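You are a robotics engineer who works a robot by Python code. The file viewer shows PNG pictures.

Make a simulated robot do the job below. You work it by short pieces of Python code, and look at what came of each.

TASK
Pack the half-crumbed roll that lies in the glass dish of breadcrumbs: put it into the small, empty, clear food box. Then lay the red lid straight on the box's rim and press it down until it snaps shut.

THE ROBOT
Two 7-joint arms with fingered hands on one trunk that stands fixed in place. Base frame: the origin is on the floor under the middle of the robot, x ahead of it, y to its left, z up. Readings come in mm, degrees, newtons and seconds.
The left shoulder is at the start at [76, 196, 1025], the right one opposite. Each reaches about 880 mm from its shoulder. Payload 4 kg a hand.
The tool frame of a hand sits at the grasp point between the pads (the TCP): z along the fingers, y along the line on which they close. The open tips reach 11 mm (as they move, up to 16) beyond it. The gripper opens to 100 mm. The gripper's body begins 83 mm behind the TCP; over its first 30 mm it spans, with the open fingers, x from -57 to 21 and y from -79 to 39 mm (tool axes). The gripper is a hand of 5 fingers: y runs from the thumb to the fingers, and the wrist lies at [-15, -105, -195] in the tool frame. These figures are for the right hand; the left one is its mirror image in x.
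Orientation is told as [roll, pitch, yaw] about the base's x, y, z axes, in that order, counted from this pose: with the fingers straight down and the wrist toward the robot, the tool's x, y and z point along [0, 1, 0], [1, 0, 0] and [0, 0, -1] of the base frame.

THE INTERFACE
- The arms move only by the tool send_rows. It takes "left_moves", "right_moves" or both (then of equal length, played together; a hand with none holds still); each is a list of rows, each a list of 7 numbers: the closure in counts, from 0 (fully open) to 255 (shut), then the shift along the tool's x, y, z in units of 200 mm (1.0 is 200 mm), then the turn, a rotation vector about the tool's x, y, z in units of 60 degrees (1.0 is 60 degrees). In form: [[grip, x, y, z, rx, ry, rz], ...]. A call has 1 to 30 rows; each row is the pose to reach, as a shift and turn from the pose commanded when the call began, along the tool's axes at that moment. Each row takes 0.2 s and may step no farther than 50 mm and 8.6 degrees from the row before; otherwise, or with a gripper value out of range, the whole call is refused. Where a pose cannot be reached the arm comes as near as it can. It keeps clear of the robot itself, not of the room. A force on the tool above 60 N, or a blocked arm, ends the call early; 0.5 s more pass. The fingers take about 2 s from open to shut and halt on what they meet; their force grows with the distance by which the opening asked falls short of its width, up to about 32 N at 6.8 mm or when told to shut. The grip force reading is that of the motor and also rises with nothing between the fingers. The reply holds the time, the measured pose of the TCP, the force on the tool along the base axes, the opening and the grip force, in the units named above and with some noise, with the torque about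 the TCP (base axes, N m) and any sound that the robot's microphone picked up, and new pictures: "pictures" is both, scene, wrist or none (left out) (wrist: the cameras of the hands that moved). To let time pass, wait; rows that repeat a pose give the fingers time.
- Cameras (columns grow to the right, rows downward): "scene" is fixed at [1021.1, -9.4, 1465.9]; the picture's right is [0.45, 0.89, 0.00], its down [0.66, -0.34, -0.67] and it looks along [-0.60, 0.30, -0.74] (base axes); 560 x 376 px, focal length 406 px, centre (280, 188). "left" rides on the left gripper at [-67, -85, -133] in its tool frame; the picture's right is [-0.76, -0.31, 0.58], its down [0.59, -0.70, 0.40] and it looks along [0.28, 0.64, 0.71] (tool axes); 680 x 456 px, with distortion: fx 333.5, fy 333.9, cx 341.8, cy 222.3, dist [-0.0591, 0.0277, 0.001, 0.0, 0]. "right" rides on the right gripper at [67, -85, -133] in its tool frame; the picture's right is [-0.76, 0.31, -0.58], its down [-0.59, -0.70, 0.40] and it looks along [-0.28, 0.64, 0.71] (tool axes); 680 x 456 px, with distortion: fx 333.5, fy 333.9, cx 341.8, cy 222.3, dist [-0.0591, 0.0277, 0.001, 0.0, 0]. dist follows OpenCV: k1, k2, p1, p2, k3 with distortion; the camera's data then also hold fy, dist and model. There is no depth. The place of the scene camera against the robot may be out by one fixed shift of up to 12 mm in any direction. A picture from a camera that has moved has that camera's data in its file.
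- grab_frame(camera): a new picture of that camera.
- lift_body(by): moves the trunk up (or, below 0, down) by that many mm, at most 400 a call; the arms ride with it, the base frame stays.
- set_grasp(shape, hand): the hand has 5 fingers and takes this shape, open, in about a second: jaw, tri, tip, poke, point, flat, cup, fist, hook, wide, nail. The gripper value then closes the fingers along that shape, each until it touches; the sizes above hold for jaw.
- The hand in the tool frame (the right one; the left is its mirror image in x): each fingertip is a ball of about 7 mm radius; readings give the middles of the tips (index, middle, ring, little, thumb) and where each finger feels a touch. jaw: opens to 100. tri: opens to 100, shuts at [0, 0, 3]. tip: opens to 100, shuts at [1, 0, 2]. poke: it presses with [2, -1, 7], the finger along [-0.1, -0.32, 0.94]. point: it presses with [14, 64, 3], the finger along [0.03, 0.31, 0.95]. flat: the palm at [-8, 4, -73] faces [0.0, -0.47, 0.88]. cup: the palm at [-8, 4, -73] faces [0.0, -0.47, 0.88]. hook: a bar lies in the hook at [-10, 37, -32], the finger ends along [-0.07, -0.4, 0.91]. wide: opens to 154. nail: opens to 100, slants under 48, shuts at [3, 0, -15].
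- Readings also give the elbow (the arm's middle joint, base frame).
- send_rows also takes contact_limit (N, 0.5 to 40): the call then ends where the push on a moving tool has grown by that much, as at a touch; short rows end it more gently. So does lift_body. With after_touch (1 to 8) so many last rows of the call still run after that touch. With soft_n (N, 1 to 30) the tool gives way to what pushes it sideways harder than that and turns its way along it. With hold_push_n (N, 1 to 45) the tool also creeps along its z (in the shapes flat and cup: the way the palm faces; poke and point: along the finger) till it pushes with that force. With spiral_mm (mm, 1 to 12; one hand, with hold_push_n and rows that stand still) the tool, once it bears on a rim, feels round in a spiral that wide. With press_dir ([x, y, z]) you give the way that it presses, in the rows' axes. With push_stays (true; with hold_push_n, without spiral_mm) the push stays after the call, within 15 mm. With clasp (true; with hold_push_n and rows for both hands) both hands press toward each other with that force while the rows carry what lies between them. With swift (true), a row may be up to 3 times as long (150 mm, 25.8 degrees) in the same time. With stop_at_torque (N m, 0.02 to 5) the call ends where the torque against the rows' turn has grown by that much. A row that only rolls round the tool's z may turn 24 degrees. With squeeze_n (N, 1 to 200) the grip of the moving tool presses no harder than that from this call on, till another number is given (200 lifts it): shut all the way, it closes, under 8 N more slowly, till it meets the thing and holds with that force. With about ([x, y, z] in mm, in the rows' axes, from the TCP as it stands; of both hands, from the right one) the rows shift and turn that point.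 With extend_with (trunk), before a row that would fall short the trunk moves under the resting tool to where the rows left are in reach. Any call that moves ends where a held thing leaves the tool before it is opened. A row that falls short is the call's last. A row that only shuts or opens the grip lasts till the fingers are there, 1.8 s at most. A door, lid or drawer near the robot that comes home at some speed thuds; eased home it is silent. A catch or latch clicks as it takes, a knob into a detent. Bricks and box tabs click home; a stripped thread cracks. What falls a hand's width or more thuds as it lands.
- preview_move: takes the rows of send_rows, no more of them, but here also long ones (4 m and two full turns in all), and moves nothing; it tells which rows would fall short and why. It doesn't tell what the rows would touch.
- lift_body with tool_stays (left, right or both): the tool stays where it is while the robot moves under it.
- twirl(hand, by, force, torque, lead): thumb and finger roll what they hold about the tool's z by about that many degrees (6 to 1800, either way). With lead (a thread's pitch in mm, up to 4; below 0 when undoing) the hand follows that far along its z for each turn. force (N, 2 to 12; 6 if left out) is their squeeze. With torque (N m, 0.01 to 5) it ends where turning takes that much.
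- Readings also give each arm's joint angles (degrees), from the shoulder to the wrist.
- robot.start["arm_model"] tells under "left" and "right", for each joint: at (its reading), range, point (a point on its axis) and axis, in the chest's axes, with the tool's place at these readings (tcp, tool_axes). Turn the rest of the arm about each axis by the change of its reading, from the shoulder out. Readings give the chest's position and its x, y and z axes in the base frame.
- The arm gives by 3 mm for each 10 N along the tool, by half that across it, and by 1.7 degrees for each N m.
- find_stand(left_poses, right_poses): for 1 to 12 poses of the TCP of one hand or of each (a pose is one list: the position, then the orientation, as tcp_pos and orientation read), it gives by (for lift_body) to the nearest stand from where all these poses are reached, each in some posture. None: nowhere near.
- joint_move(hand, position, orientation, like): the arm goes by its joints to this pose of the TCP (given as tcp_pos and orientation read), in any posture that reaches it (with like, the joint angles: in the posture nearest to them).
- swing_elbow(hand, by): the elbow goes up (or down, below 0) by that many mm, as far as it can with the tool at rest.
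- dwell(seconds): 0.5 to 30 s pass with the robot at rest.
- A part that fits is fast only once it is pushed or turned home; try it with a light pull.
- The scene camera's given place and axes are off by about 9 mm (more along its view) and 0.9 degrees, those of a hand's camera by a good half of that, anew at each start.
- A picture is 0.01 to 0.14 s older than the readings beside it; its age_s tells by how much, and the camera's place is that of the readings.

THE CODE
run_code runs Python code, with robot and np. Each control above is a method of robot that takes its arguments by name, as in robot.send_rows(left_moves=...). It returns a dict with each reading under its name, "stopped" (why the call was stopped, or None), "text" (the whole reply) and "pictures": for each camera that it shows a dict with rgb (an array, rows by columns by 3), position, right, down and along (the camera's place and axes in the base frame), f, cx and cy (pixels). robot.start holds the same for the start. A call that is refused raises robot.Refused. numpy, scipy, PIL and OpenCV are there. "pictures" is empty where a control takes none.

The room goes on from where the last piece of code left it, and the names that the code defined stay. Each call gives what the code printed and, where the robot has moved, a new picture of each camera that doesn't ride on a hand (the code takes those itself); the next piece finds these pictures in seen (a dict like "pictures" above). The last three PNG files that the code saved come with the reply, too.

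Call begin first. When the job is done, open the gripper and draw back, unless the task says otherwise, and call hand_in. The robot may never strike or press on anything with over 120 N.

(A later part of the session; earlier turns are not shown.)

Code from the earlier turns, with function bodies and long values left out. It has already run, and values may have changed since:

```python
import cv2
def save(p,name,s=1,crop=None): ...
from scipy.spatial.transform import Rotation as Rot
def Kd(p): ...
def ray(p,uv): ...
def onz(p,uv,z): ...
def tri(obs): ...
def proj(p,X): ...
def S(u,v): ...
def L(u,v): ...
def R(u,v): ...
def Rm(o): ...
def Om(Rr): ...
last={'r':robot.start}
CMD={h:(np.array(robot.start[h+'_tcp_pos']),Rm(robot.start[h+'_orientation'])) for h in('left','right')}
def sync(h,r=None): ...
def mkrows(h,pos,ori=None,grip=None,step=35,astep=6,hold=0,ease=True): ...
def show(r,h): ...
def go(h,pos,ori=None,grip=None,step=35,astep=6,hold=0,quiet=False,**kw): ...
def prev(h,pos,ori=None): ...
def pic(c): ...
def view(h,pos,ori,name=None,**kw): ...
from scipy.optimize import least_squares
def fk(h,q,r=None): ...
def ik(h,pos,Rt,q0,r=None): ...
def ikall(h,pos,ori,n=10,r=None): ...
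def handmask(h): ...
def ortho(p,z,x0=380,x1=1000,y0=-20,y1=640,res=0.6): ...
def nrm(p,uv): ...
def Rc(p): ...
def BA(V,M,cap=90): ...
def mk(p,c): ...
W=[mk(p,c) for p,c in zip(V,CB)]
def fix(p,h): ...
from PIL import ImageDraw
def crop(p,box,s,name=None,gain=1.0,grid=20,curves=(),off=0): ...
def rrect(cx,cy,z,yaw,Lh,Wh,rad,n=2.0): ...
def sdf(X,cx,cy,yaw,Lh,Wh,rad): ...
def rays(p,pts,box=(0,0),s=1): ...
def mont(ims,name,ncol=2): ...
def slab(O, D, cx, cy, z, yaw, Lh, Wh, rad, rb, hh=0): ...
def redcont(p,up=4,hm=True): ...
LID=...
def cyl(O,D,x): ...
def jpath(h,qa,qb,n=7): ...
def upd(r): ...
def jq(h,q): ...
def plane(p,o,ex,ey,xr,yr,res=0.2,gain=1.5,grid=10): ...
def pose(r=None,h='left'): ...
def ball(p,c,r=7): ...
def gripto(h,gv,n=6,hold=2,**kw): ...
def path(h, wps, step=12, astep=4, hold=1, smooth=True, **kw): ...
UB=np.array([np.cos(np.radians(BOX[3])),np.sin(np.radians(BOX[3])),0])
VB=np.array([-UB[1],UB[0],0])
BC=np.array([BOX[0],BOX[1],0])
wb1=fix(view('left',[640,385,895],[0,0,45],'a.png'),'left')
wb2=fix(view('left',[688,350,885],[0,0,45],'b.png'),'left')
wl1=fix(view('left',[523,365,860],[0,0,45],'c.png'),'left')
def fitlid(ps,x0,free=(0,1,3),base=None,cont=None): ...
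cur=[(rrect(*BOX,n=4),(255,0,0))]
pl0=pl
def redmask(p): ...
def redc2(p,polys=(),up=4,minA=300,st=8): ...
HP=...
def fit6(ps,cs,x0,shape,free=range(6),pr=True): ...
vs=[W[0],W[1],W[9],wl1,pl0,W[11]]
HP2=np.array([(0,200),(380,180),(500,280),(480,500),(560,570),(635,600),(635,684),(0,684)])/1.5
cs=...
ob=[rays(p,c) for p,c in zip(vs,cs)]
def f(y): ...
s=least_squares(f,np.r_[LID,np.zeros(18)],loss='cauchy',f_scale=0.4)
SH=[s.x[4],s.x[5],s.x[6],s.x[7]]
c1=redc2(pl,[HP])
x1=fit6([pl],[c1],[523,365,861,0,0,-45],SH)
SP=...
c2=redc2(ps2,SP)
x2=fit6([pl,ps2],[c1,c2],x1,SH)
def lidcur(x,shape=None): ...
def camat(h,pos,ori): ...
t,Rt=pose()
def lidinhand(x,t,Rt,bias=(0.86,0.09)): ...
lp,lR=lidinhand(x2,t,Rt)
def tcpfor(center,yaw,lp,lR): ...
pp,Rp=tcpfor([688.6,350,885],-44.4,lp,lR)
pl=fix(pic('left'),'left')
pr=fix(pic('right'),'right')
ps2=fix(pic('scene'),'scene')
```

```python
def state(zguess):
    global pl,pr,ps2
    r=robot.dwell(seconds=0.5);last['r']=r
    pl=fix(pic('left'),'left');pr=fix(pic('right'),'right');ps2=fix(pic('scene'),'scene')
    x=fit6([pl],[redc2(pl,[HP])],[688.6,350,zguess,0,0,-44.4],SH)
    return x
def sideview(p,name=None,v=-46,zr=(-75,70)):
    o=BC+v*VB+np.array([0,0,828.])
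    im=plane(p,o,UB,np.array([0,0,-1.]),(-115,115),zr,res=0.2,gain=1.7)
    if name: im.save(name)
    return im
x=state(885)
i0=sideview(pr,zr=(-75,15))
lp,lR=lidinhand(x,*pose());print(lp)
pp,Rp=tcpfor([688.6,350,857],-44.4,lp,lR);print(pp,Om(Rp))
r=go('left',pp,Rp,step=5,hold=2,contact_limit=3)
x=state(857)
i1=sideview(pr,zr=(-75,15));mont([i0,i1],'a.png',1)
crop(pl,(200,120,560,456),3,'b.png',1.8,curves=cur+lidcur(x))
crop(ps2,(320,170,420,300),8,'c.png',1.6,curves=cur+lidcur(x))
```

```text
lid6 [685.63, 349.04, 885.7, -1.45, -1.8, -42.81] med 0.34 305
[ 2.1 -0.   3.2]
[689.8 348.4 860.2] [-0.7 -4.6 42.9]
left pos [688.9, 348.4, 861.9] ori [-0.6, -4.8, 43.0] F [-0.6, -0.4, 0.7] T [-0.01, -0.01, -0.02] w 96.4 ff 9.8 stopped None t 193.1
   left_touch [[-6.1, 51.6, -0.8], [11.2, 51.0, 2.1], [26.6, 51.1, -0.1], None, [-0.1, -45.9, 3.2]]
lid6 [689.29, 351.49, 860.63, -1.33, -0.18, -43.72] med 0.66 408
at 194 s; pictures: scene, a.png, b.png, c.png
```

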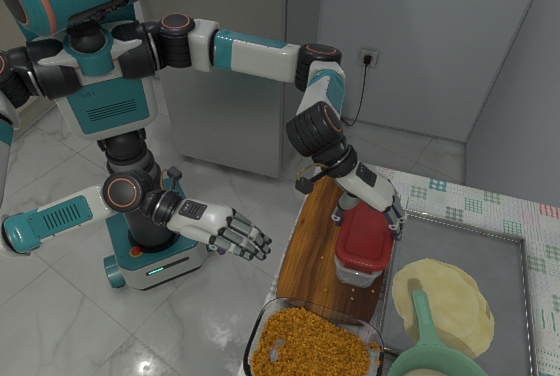

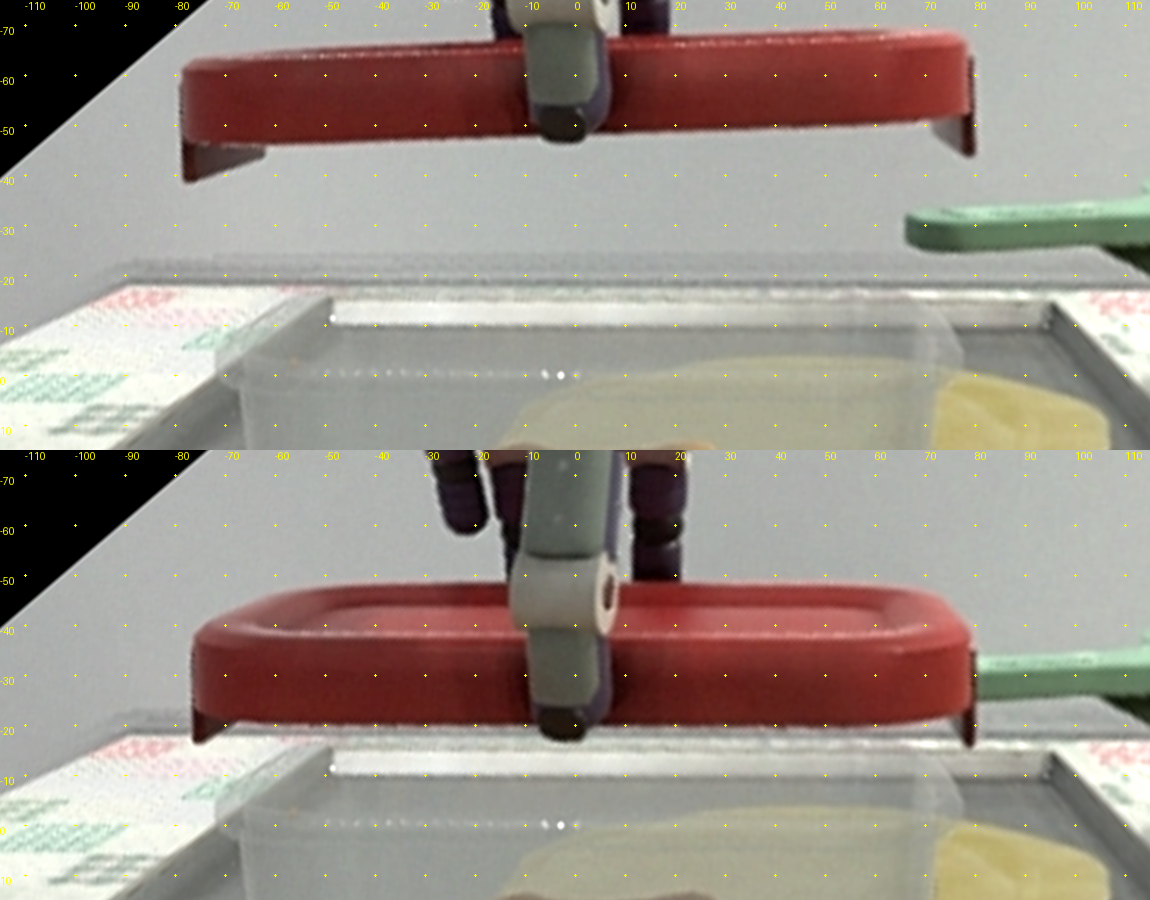

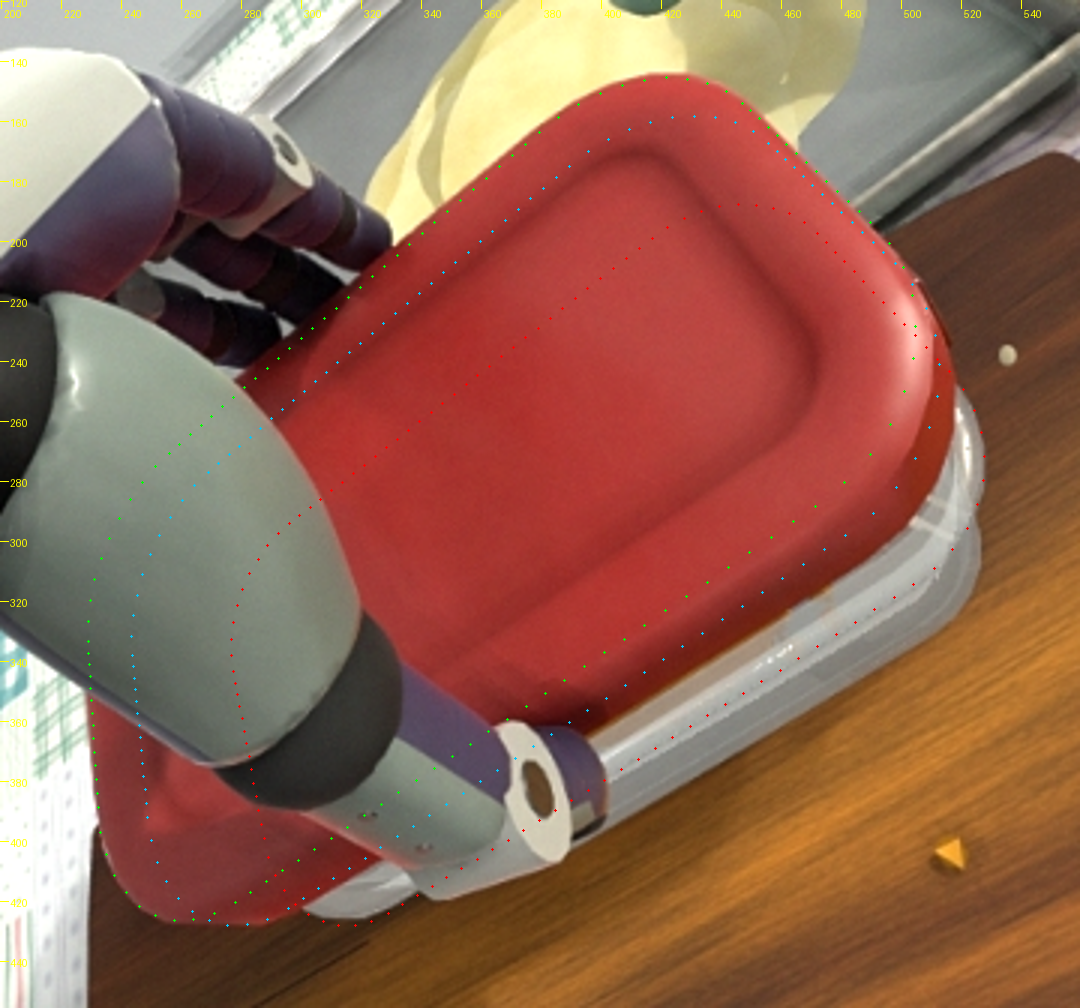

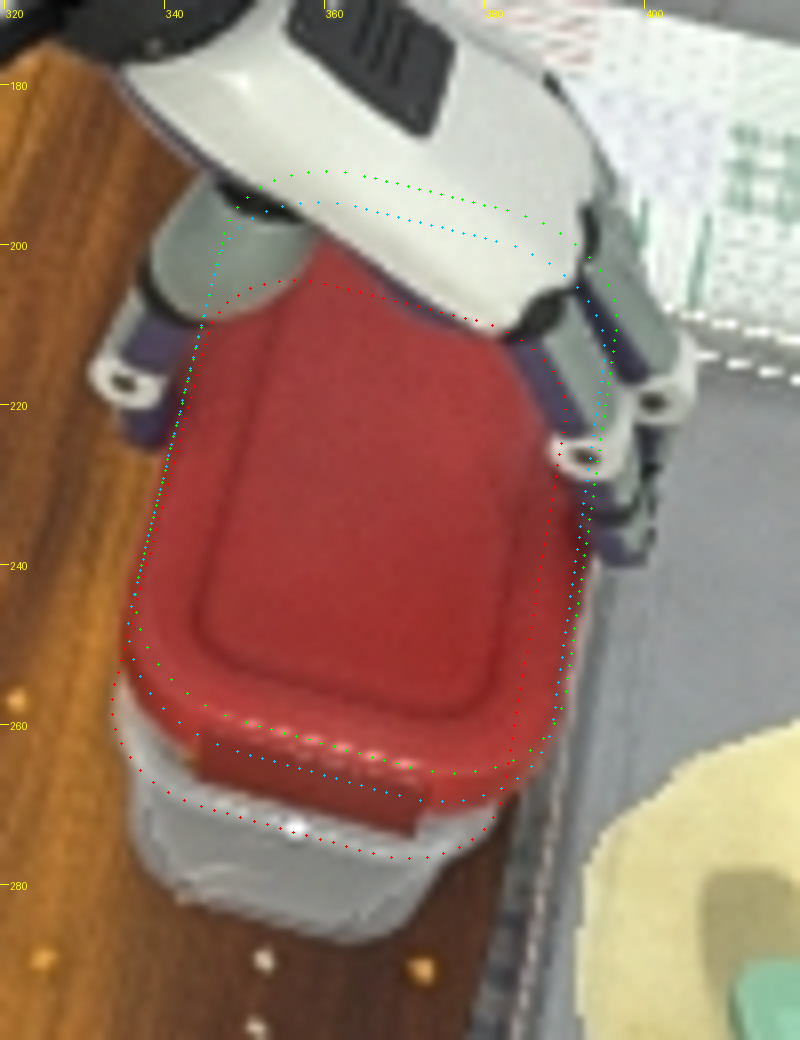

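```python
from scipy.spatial import ConvexHull
from scipy.ndimage import map_coordinates,gaussian_filter
def rings(sh):
    Lh,Wh,rad,H,rb=sh   # origin at the middle of the skirt's lower edge
    return [(0,0),(H-rb,0)]+[(H-rb+rb*np.sin(t),rb*(1-np.cos(t))) for t in np.radians([22,45,68,90])]
def lidpts(x,sh):
    Rl=Rot.from_euler('xyz',x[3:6],degrees=True).as_matrix()
    return np.vstack([rrect(0,0,z,0,sh[0]-i,sh[1]-i,sh[2]-i,n=3) for z,i in rings(sh)])@Rl.T+x[:3]
def hull(p,X):
    C=(X-p['position'])@Rc(p);n=C[:,:2]/C[:,2:];h=ConvexHull(n);return n[h.vertices],h.equations
def topix(p,n):
    K,d=Kd(p);return cv2.projectPoints(np.c_[n,np.ones(len(n))],np.zeros(3),np.zeros(3),K,d)[0][:,0]
def outline(p,X,sp=3):
    v,_=hull(p,X);v=np.vstack([v,v[:1]]);s=np.r_[0,np.cumsum(np.linalg.norm(np.diff(v,axis=0),axis=1))]
    t=np.arange(0,s[-1],sp/p['f']);n=np.c_[np.interp(t,s,v[:,0]),np.interp(t,s,v[:,1])];return topix(p,n)
def edges(p,X,polys,R=6,sp=3):
    uv=outline(p,X,sp);tg=np.roll(uv,-1,0)-np.roll(uv,1,0);nn=np.c_[tg[:,1],-tg[:,0]];nn/=np.linalg.norm(nn,axis=1)[:,None]
    if ((uv-uv.mean(0))*nn).sum()<0: nn=-nn
    a=np.asarray(p['rgb']).astype(float);a=gaussian_filter(a,(0.6,0.6,0));s=np.arange(-R,R+.01,0.25)
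    Q=uv[:,None]+nn[:,None]*s[None,:,None]
    I=np.stack([map_coordinates(a[...,k],[Q[...,1],Q[...,0]],order=1,mode='nearest') for k in range(3)],-1)
    Gd=np.gradient(I,axis=1)*4;G=np.hypot(Gd[...,1],Gd[...,1]-Gd[...,0])*np.exp(-(s/(1.5*R))**2)
    k=G.argmax(1);ok=(G.max(1)>5)&(k>0)&(k<len(s)-1);e=Q[np.arange(len(k)),k]
    H,Wd=a.shape[:2];ok&=(e[:,0]>2)&(e[:,0]<Wd-3)&(e[:,1]>2)&(e[:,1]<H-3)
    for po in polys:
        po=np.array(po,np.float32);ok&=np.array([cv2.pointPolygonTest(po,(float(u),float(v)),False)<0 for u,v in uv])
    return e[ok]
def tabpolys(p,x,sh):
    Rl=Rot.from_euler('xyz',x[3:6],degrees=True).as_matrix();out=[]
    for sg in(1,-1):
        B=np.array([[sg*(sh[0]+a),b,z] for a in(-2,4) for b in(-27,27) for z in(-11,14)])@Rl.T+x[:3]
        uv=proj(p,B);out.append(uv[ConvexHull(uv).vertices])
    return out
def efit(ps,polys,x,sh,freesh=(),its=(8,4,2.5),off=0.3,pr=True):
    x=np.array(x,float);sh=np.array(sh,float);fs=list(freesh);o=np.zeros((len(ps),2))
    for R_ in its:
        X=lidpts(x,sh);E=[edges(p,X,list(po)+tabpolys(p,x,sh),R_*(1 if p['hand']=='left' else 0.6)) for p,po in zip(ps,polys)]
        N=[(lambda n:n[:,:2]/n[:,2:])(nrm(p,e)) for p,e in zip(ps,E)]
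        def f(y):
            s2=sh.copy();s2[fs]=y[6:6+len(fs)];oo=y[6+len(fs):].reshape(-1,2);X=lidpts(y[:6],s2);res=[]
            for k,(p,n) in enumerate(zip(ps,N)):
                _,eq=hull(p,X);n2=n+(oo[k]/p['f'] if k else 0)
                res.append((n2@eq[:,:2].T+eq[:,2]).max(1)*p['f'])
            return np.r_[np.concatenate(res),np.repeat(oo.ravel()*off,4)]
        s=least_squares(f,np.r_[x,sh[fs],o.ravel()],loss='soft_l1',f_scale=0.4,diff_step=None,x_scale=1,max_nfev=25)
        x=s.x[:6];sh[fs]=s.x[6:6+len(fs)];o=s.x[6+len(fs):].reshape(-1,2)
    if pr: print('efit',np.round(x,2).tolist(),'uv',round((x[:3]-BC)@UB,2),round((x[:3]-BC)@VB,2),'sh',sh,'off',o.ravel(),'med',np.median(np.abs(s.fun)).round(2),[len(e) for e in E])
    return x,sh,E
def drawfit(p,x,sh,E,box,s,gain=1.7):
    im=crop(p,box,s,None,gain);d=ImageDraw.Draw(im)
    for pts,col in((outline(p,lidpts(x,sh),2),(0,255,0)),(E,(0,0,255))):
        for u,v in pts:
            a,b=(u-box[0]+.5)*s,(v-box[1]+.5)*s;d.ellipse([a-1,b-1,a+1,b+1],fill=col)
    return im
def fingerpoly(p):
    t,Rt=pose();B=np.array([[a,b,z] for a in(-18,48) for b in(-60,60) for z in(-60,12)])@Rt.T+t
    uv=proj(p,B);return uv[ConvexHull(uv).vertices]
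SH2=[84,48.2,30,19,3]
xe,sh,E=efit([pl,pr],[[HP],[fingerpoly(pr)]],[688.6,350,849,1,0,-44.4],SH2,freesh=(0,2,3,4))
drawfit(pl,xe,sh,E[0],(200,120,560,456),3).save('a.png');drawfit(pr,xe,sh,E[1],(130,20,350,210),5).save('b.png')
xr,sh_,E_=efit([pl0],[[HP]],[523,364,767,0,0,-44.5],sh)
```

```text
efit [688.72, 352.03, 851.06, 2.51, 0.01, -45.48] uv -1.47 1.97 sh [84.4 48.2 30.4 15.4 -0.1] off [-0.   0.   0.4 -0.8] med 0.17 [128, 53]
efit [523.39, 365.17, 767.59, 0.56, 0.45, -44.16] uv -128.73 -104.38 sh [84.4 48.2 30.4 15.4 -0.1] off [0. 0.] med 0.03 [131]
at 194 s; pictures: a.png, b.png
```

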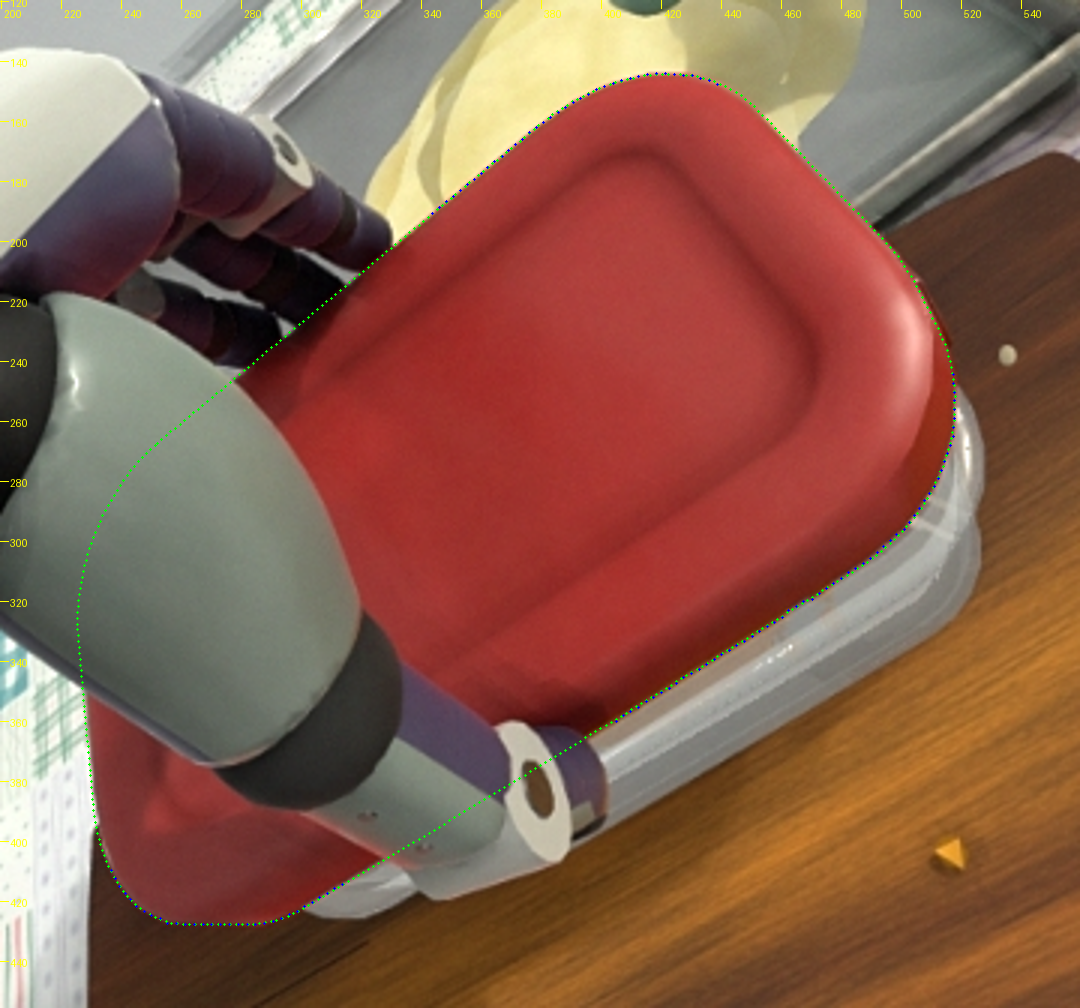

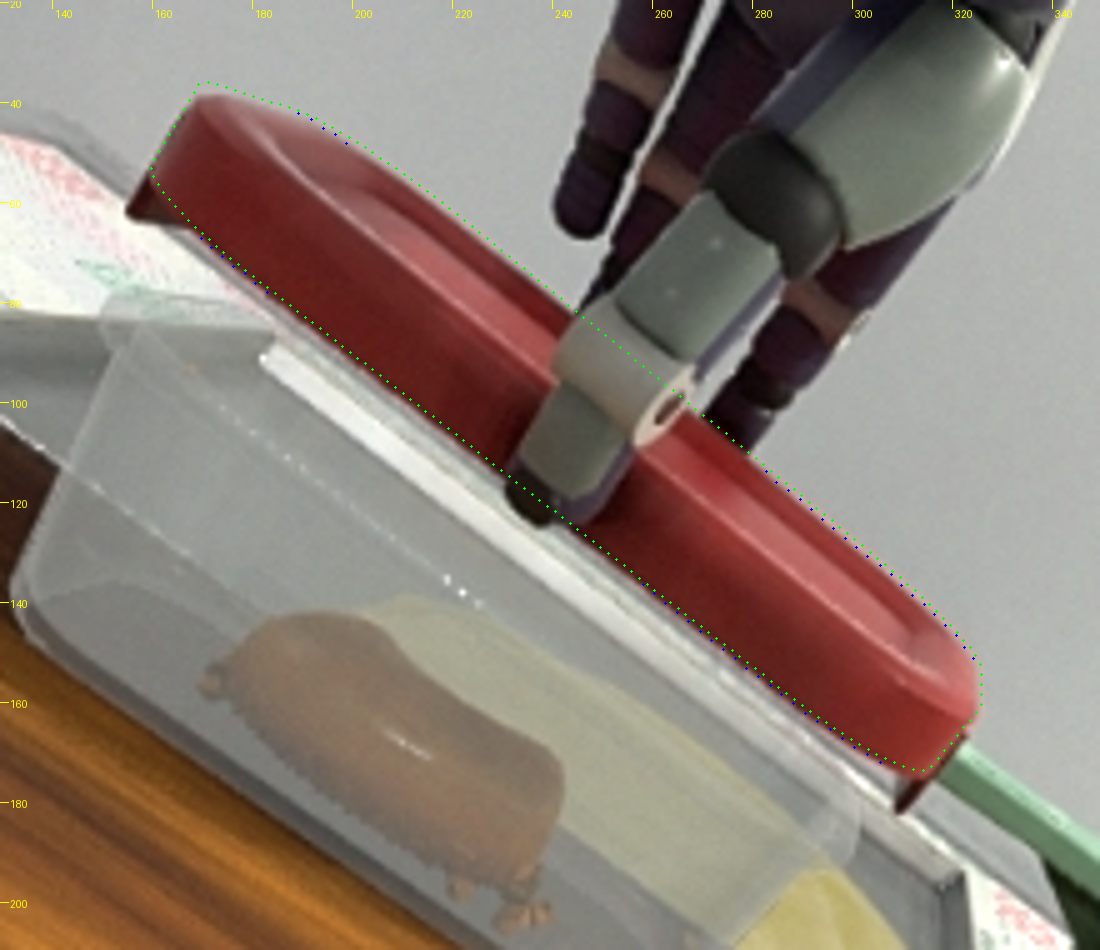

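```python
SHL=sh.copy()
def bedges(p,X,polys,R=3,sp=3):
    uv=outline(p,X,sp);tg=np.roll(uv,-1,0)-np.roll(uv,1,0);nn=np.c_[tg[:,1],-tg[:,0]];nn/=np.linalg.norm(nn,axis=1)[:,None]
    if ((uv-uv.mean(0))*nn).sum()<0: nn=-nn
    a=gaussian_filter(np.asarray(p['rgb']).astype(float)[...,2],0.7);s=np.arange(-R,R+.01,0.25)
    Q=uv[:,None]+nn[:,None]*s[None,:,None]
    I=map_coordinates(a,[Q[...,1],Q[...,0]],order=1,mode='nearest');G=-np.gradient(I,axis=1)*4
    k=G.argmax(1);ok=(G.max(1)>2.5)&(k>0)&(k<len(s)-1);e=Q[np.arange(len(k)),k]
    H,Wd=a.shape[:2];ok&=(e[:,0]>2)&(e[:,0]<Wd-3)&(e[:,1]>2)&(e[:,1]<H-3)
    for po in polys:
        po=np.array(po,np.float32);ok&=np.array([cv2.pointPolygonTest(po,(float(u),float(v)),False)<0 for u,v in uv])
    return e[ok]
def boxpts(y): return np.vstack([rrect(y[0],y[1],y[2]-k*y[7],*y[3:7],n=3) for k in(0,1)])
lidpoly=outline(pl,lidpts(xe,SHL+[2,2,2,0,0]))
vs=[wb1,wb2,pl,W[2],W[6],W[7],wl1];pol=[[],[HP2],[HP,lidpoly],[],[],[],[]]
y=np.r_[688.6,350.2,828.2,-44.4,81,44.6,26,3.];o=np.zeros((len(vs),2))
for R_ in(4,3,2):
    X=boxpts(y);E=[bedges(p,X,po,R_) for p,po in zip(vs,pol)]
    N=[(lambda n:n[:,:2]/n[:,2:])(nrm(p,e)) for p,e in zip(vs,E)]
    def f(z):
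        X=boxpts(z[:8]);oo=z[8:].reshape(-1,2);res=[]
        for k,(p,n) in enumerate(zip(vs,N)):
            _,eq=hull(p,X+np.r_[oo[k],0]);res.append((n@eq[:,:2].T+eq[:,2]).max(1)*p['f'])
        return np.r_[np.concatenate(res),np.repeat(oo.ravel()*0.4,4)]
    s=least_squares(f,np.r_[y,o.ravel()],loss='soft_l1',f_scale=0.3,max_nfev=20);y=s.x[:8];o=s.x[8:].reshape(-1,2)
print(np.round(y,2).tolist(),o,np.median(np.abs(s.fun)),[len(e) for e in E])
BX=y.copy()
def drawp(p,sets,box,s,gain=1.7):
    im=crop(p,box,s,None,gain);d=ImageDraw.Draw(im)
    for pts,col in sets:
        for u,v in pts:
            a,b=(u-box[0]+.5)*s,(v-box[1]+.5)*s;d.ellipse([a-1,b-1,a+1,b+1],fill=col)
    return im
drawp(wb1,[(outline(wb1,boxpts(y)+np.r_[o[0],0]),(0,255,0)),(E[0],(255,0,0))],(345,125,645,370),4).save('a.png')
drawp(pl,[(outline(pl,boxpts(y)+np.r_[o[2],0]),(0,255,0)),(E[2],(255,0,0))],(270,230,550,440),4).save('b.png')
```

```text
[687.44, 348.71, 829.04, -44.97, 80.66, 44.17, 26.11, 1.49] [[ 0.8  0.5]
 [ 1.1 -0.1]
 [ 0.8 -0.1]
 [-0.5  0.1]
 [-0.5  1. ]
 [-0.3 -0.2]
 [-0.9 -1.4]] 0.31282215046370493 [208, 103, 46, 170, 163, 150, 50]
at 194 s; pictures: a.png, b.png
```

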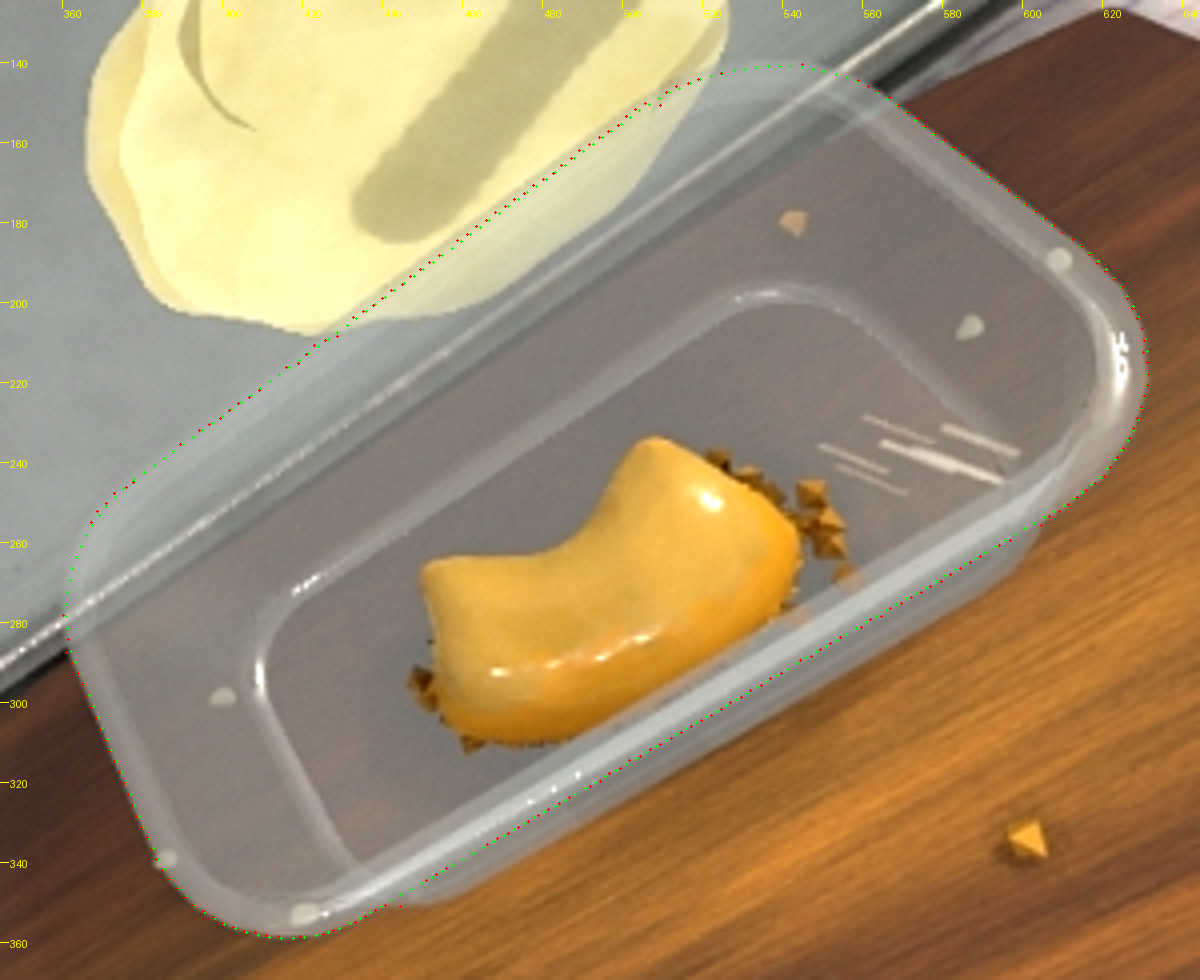

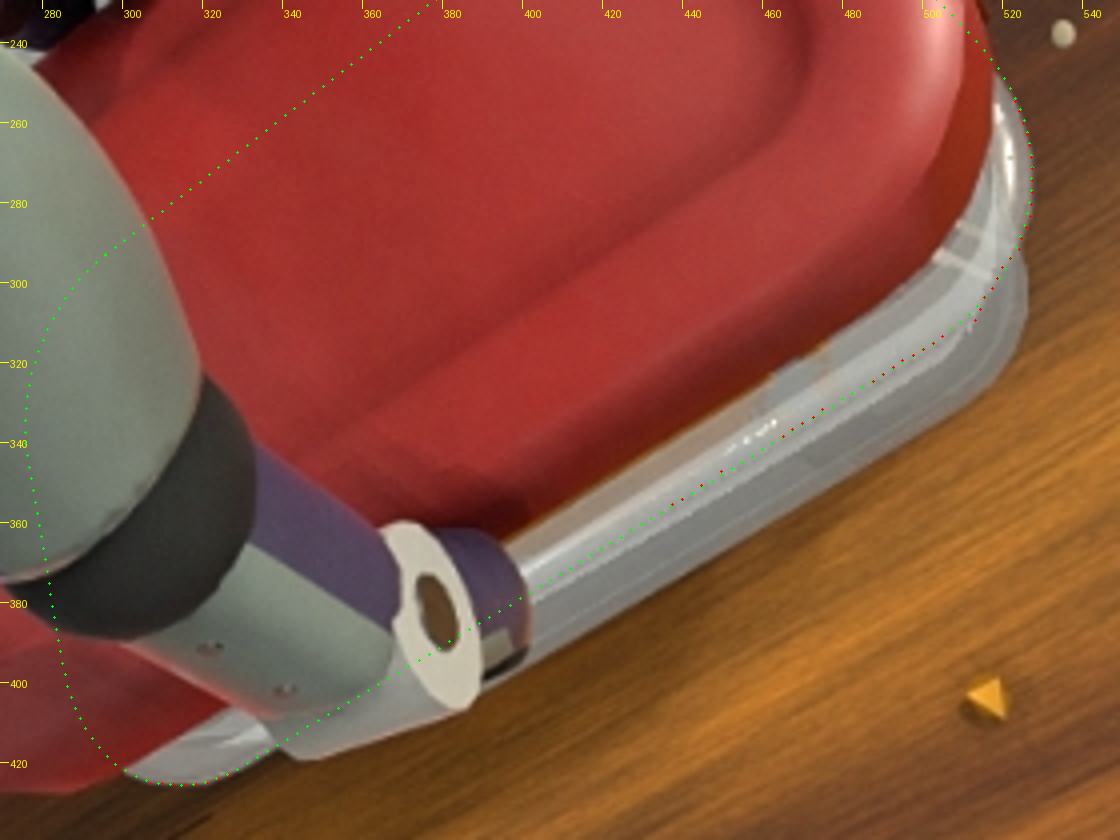

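```python
def boxoff(p,polys):
    o=np.zeros(2)
    for R_ in(5,3,2):
        E=bedges(p,boxpts(BX)+np.r_[o,0],polys,R_,2);n=nrm(p,E);n=n[:,:2]/n[:,2:]
        def f(z):
            _,eq=hull(p,boxpts(BX)+np.r_[z,0]);return (n@eq[:,:2].T+eq[:,2]).max(1)*p['f']
        s=least_squares(f,o,loss='soft_l1',f_scale=0.3);o=s.x
    print('box in this view',np.round(BX[:2]+o,2).tolist(),len(E),np.median(np.abs(s.fun)).round(2));return BX[:2]+o,E
def correct(xe,target,roll=0.4,pitch=0.1,yaw=-45.0,**kw):
    Ra=Rot.from_euler('xyz',xe[3:6],degrees=True).as_matrix();Rb=Rot.from_euler('xyz',[roll,pitch,yaw],degrees=True).as_matrix()
    dR=Rb@Ra.T;p0,R_=CMD['left'];t=np.array(last['r']['left_tcp_pos'])
    pn=p0+(np.array(target)+dR@(t-xe[:3])-t)
    return go('left',pn,dR@R_,**kw)
def look(guess):
    global pl,pr,ps2,xe,bc
    r=robot.dwell(seconds=0.5);last['r']=r
    pl=fix(pic('left'),'left');pr=fix(pic('right'),'right')
    xe,_,E=efit([pl,pr],[[HP],[fingerpoly(pr)]],guess,SHL)
    try: bc,Eb=boxoff(pl,[HP,outline(pl,lidpts(xe,SHL+[1.5,1.5,1.5,0,0]))])
    except Exception as e: print('box?',e);Eb=[];bc=np.array([688.3,348.8])
    drawp(pl,[(outline(pl,lidpts(xe,SHL)),(0,255,0)),(outline(pl,boxpts(BX)+np.r_[bc-BX[:2],0]),(255,255,0)),(Eb,(255,0,0))],(200,120,560,456),3).save('a.png')
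    sideview(pr,'b.png',zr=(-50,70))
r=correct(xe,[688.3,348.8,844],step=2,astep=0.7,hold=2)
look([688.3,348.8,844,0.4,0,-45])
```

```text
left pos [688.7, 345.4, 854.1] ori [-0.7, -2.7, 43.6] F [-1.1, 0.2, -0.2] T [0.01, 0.01, -0.02] w 96.5 ff 10.0 stopped None t 195.1
   left_touch [[-6.1, 52.3, -1.1], [10.6, 51.1, 2.3], [26.4, 50.3, -2.3], None, [-0.2, -45.3, 3.2]]
efit [687.37, 348.92, 842.42, 0.17, 0.71, -44.98] uv -0.25 -1.2 sh [84.4 48.2 30.4 15.4 -0.1] off [-0.  -0.  -0.3  0.1] med 0.06 [130, 55]
box? OpenCV(4.12.0) /io/opencv/modules/calib3d/src/undistort.dispatch.cpp:347: error: (-215:Assertion failed) CV_IS_MAT(_src) && CV_IS_MAT(_dst) && (_src->rows == 1 || _src->cols == 1) && (_dst->rows == 1 || _dst->cols == 1) && _src->cols + _src->rows - 1 == _dst->rows + _dst->cols - 1 && (CV_MAT_TYPE(_src->type) == CV_32FC2 || CV_MAT_TYPE(_src->type) == CV_64FC2) && (CV_MAT_TYPE(_dst->type) == CV_32FC2 || CV_MAT_TYPE(_dst->type) == CV_64FC2) in function 'cvUndistortPointsInternal'
at 196 s; pictures: scene, a.png, b.png
```

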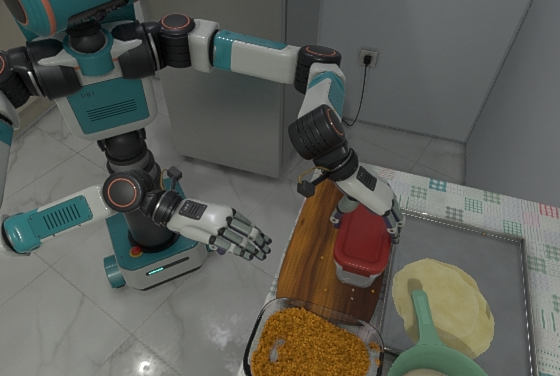

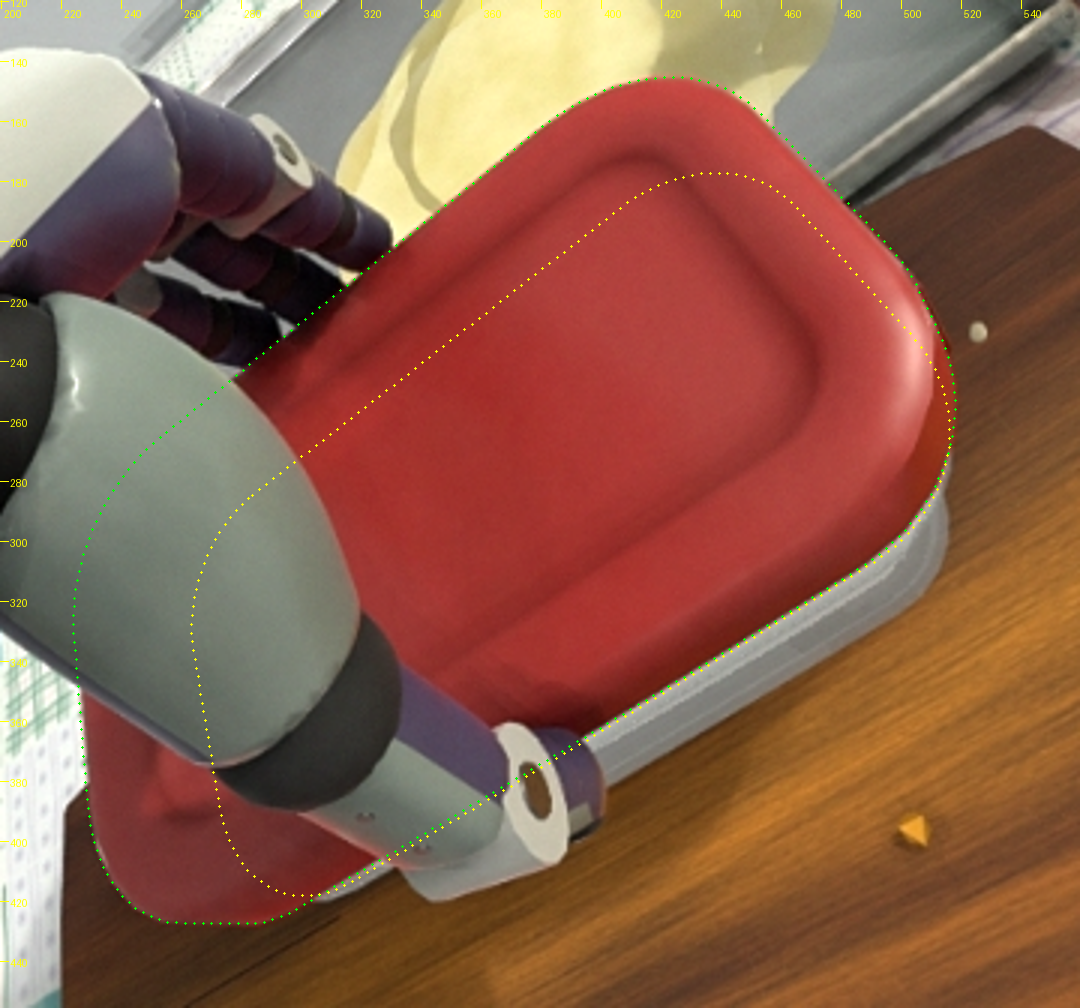

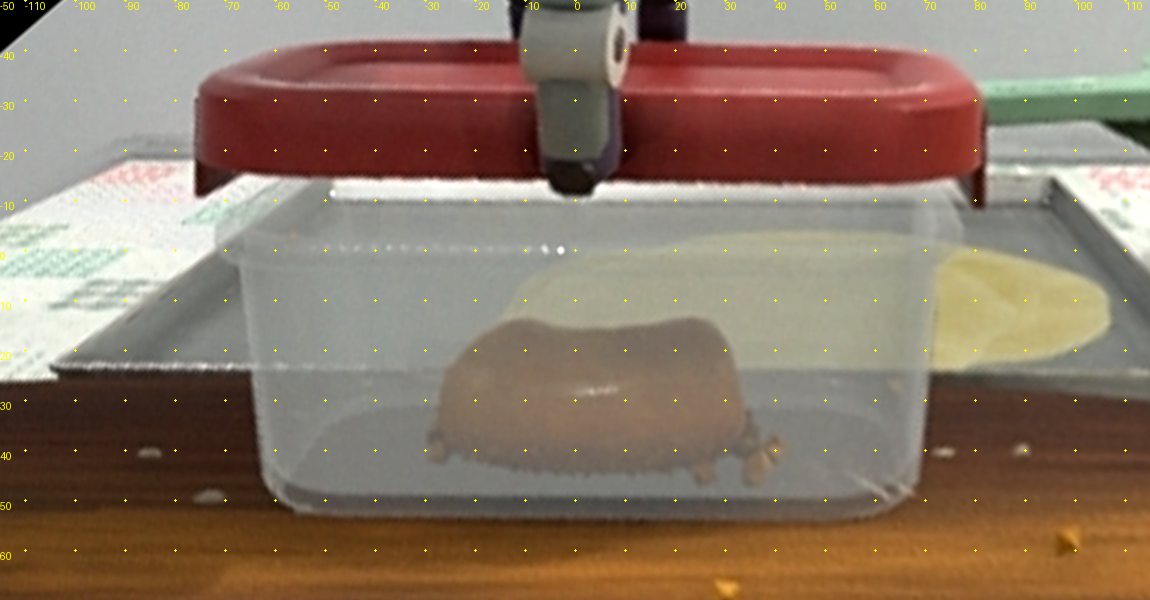

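```python
r=correct(xe,[687.6,348.7,834],roll=0.3,pitch=0.15,step=1.2,astep=0.5,hold=2,contact_limit=3)
look([687.6,348.7,834,0.3,0,-45])
```

```text
left pos [690.1, 345.4, 846.0] ori [-1.2, -2.8, 43.6] F [0.7, -1.1, 0.4] T [-0.01, -0.01, 0.01] w 95.8 ff 10.2 stopped None t 197.6
   left_touch [[-6.3, 52.1, 0.1], [11.7, 50.9, 2.1], [27.1, 50.5, -0.9], None, [-0.7, -46.1, 3.3]]
efit [688.25, 348.34, 834.48, 0.2, 1.44, -44.45] uv 0.78 -0.99 sh [84.4 48.2 30.4 15.4 -0.1] off [ 0.   0.   0.  -0.6] med 0.03 [129, 55]
box? OpenCV(4.12.0) /io/opencv/modules/calib3d/src/undistort.dispatch.cpp:347: error: (-215:Assertion failed) CV_IS_MAT(_src) && CV_IS_MAT(_dst) && (_src->rows == 1 || _src->cols == 1) && (_dst->rows == 1 || _dst->cols == 1) && _src->cols + _src->rows - 1 == _dst->rows + _dst->cols - 1 && (CV_MAT_TYPE(_src->type) == CV_32FC2 || CV_MAT_TYPE(_src->type) == CV_64FC2) && (CV_MAT_TYPE(_dst->type) == CV_32FC2 || CV_MAT_TYPE(_dst->type) == CV_64FC2) in function 'cvUndistortPointsInternal'
at 198 s; pictures: scene, a.png, b.png
```

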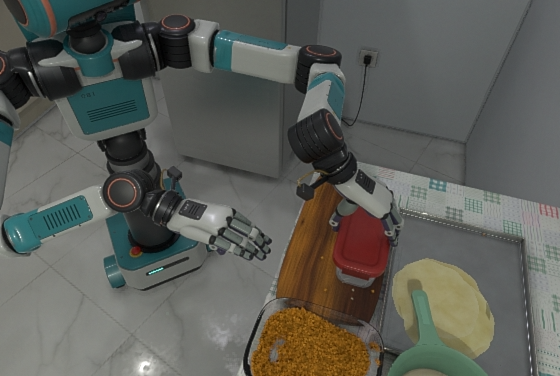

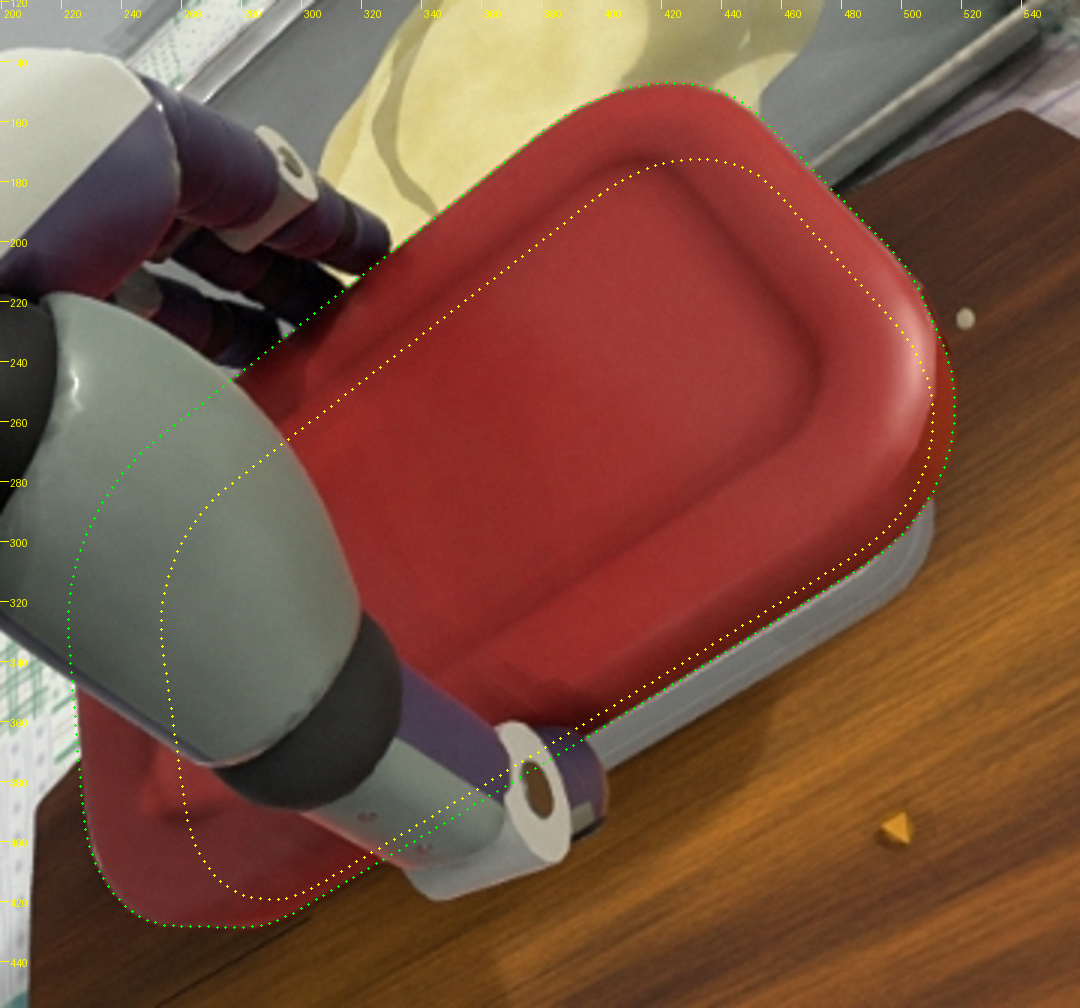

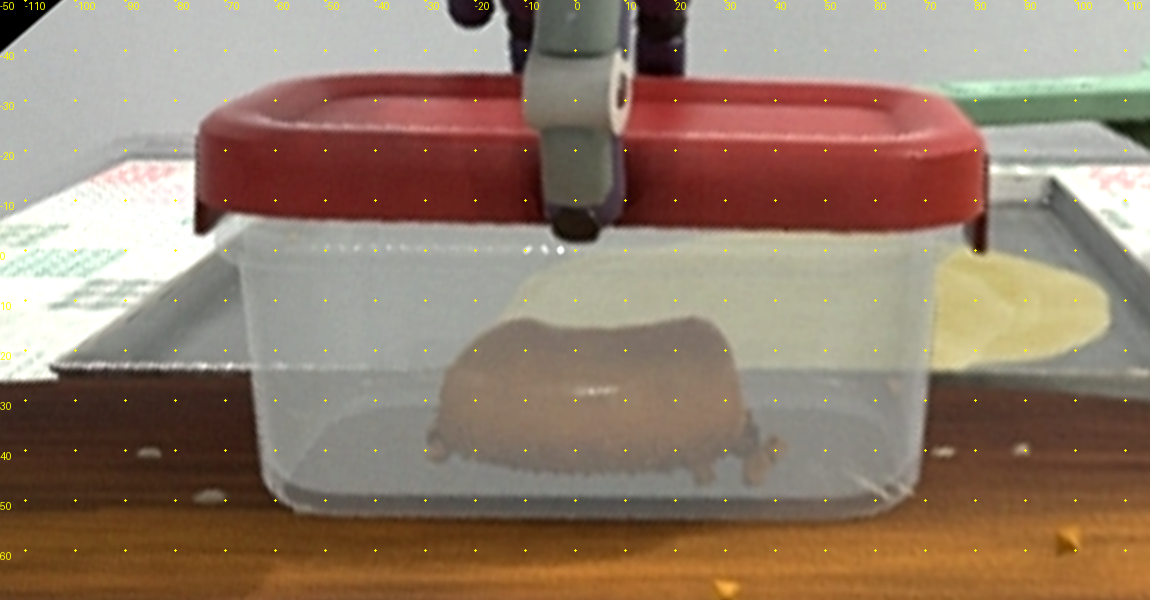

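```python
r=correct(xe,[687.8,348.7,832],roll=0.3,pitch=0.3,yaw=-44.8,step=1.2,astep=0.5,hold=1,contact_limit=3)
if not r['stopped']:
    r=go('left',CMD['left'][0]-[0,0,20],step=1.0,hold=2,contact_limit=3)
t,Rt=pose()
look([687.8,348.7,t[2]-11.5,0.3,0,-45])
print(last['r']['left_mean force'])
```

```text
left pos [689.7, 345.9, 843.0] ori [-2.3, -3.1, 43.2] F [0.1, -0.4, -0.5] T [-0.02, 0.01, 0.02] w 95.4 ff 10.5 stopped None t 199.2
   left_touch [[-6.4, 51.7, -0.2], [11.1, 51.9, 1.1], [27.2, 51.7, -1.2], None, [0.1, -45.9, 3.1]]
left pos [688.9, 345.1, 831.2] ori [-2.3, -3.1, 43.2] F [0.6, -0.1, 0.5] T [0.01, -0.01, -0.04] w 95.5 ff 10.2 stopped stopped in row 17 (left hand): the force on the tool changed by as much as was asked; the commanded pose now lies on the row's line, as far along as the tool got t 203.0
   left_touch [[-6.5, 51.8, -0.5], [10.8, 50.7, 1.9], [27.1, 50.8, -0.9], None, [0.8, -45.7, 2.7]]
TEXT: clock: 203.0
left_tcp_pos: [688.9, 345.1, 831.2]
left_orientation: [-2.3, -3.1, 43.2]
left_force: [0.6, -0.1, 0.5]
left_ft_torque: [0.01, -0.01, -0.04]
left_gripper_width: 95.5
left_finger_force: 10.2
left_shape: wide
left_fingertips: [[-6.4, 57.1, -1.8], [11.4, 56.0, 3.7], [26.7, 57.0, 0.2], [42.3, 49.7, -19.0], [0.5, -51.6, 2.9]]
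left_touch: [[-6.5, 51.8, -0.5], [10.8, 50.7, 1.9], [27.1, 50.8, -0.9], -, [0.8, -45.7, 2.7]]
left_joint angles: [96.8, 52.0, -73.1, 90.8, 46.6, -91.2, 77.1]
left_elbow: [324.4, 447.9, 958.4]
right_tcp_pos: [615.1, 130.2, 842.9]
right_orientation: [0.3, -34.7, 44.5]
right_force: [-0.2, -0.4, -0.7]
right_ft_torque: [0.06, 0.0, -0.02]
right_gripper_width: 99.9
right_finger_force: 0.0
right_shape: jaw
right_fingertips: [[5.1, 55.1, 0.9], [-11.5, 57.8, 4.8], [-27.5, 56.4, 0.0], [-42.8, 53.3, -21.4], [0.0, -58.1, 2.6]]
right_joint angles: [79.9, 24.3, -67.9, 108.8, -151.2, 48.1, -135.7]
right_elbow: [397.2, -313.5, 858.2]
left joints allow a turn about the tool's z of: [140.0, -90.0]
trunk travel left (down, up): [-180.0, 567.0]
chest position: [71.2, -0.2, 983.7]
chest axes: [[0.9714, -0.0001, -0.2374], [0.0001, 1.0, -0.0001], [0.2374, 0.0001, 0.9714]]
stopped in row 17 (left hand): the force on the tool changed by as much as was asked; the commanded pose now lies on the row's line, as far along as the tool got
efit [689.19, 348.56, 819.5, 0.29, 0.32, -45.27] uv 1.3 -0.18 sh [84.4 48.2 30.4 15.4 -0.1] off [-0.  -0.   0.4 -0.4] med 0.09 [128, 53]
box? OpenCV(4.12.0) /io/opencv/modules/calib3d/src/undistort.dispatch.cpp:347: error: (-215:Assertion failed) CV_IS_MAT(_src) && CV_IS_MAT(_dst) && (_src->rows == 1 || _src->cols == 1) && (_dst->rows == 1 || _dst->cols == 1) && _src->cols + _src->rows - 1 == _dst->rows + _dst->cols - 1 && (CV_MAT_TYPE(_src->type) == CV_32FC2 || CV_MAT_TYPE(_src->type) == CV_64FC2) && (CV_MAT_TYPE(_dst->type) == CV_32FC2 || CV_MAT_TYPE(_dst->type) == CV_64FC2) in function 'cvUndistortPointsInternal'

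[-0.58, 0.04, 0.12]
at 204 s; pictures: scene, a.png, b.png
```

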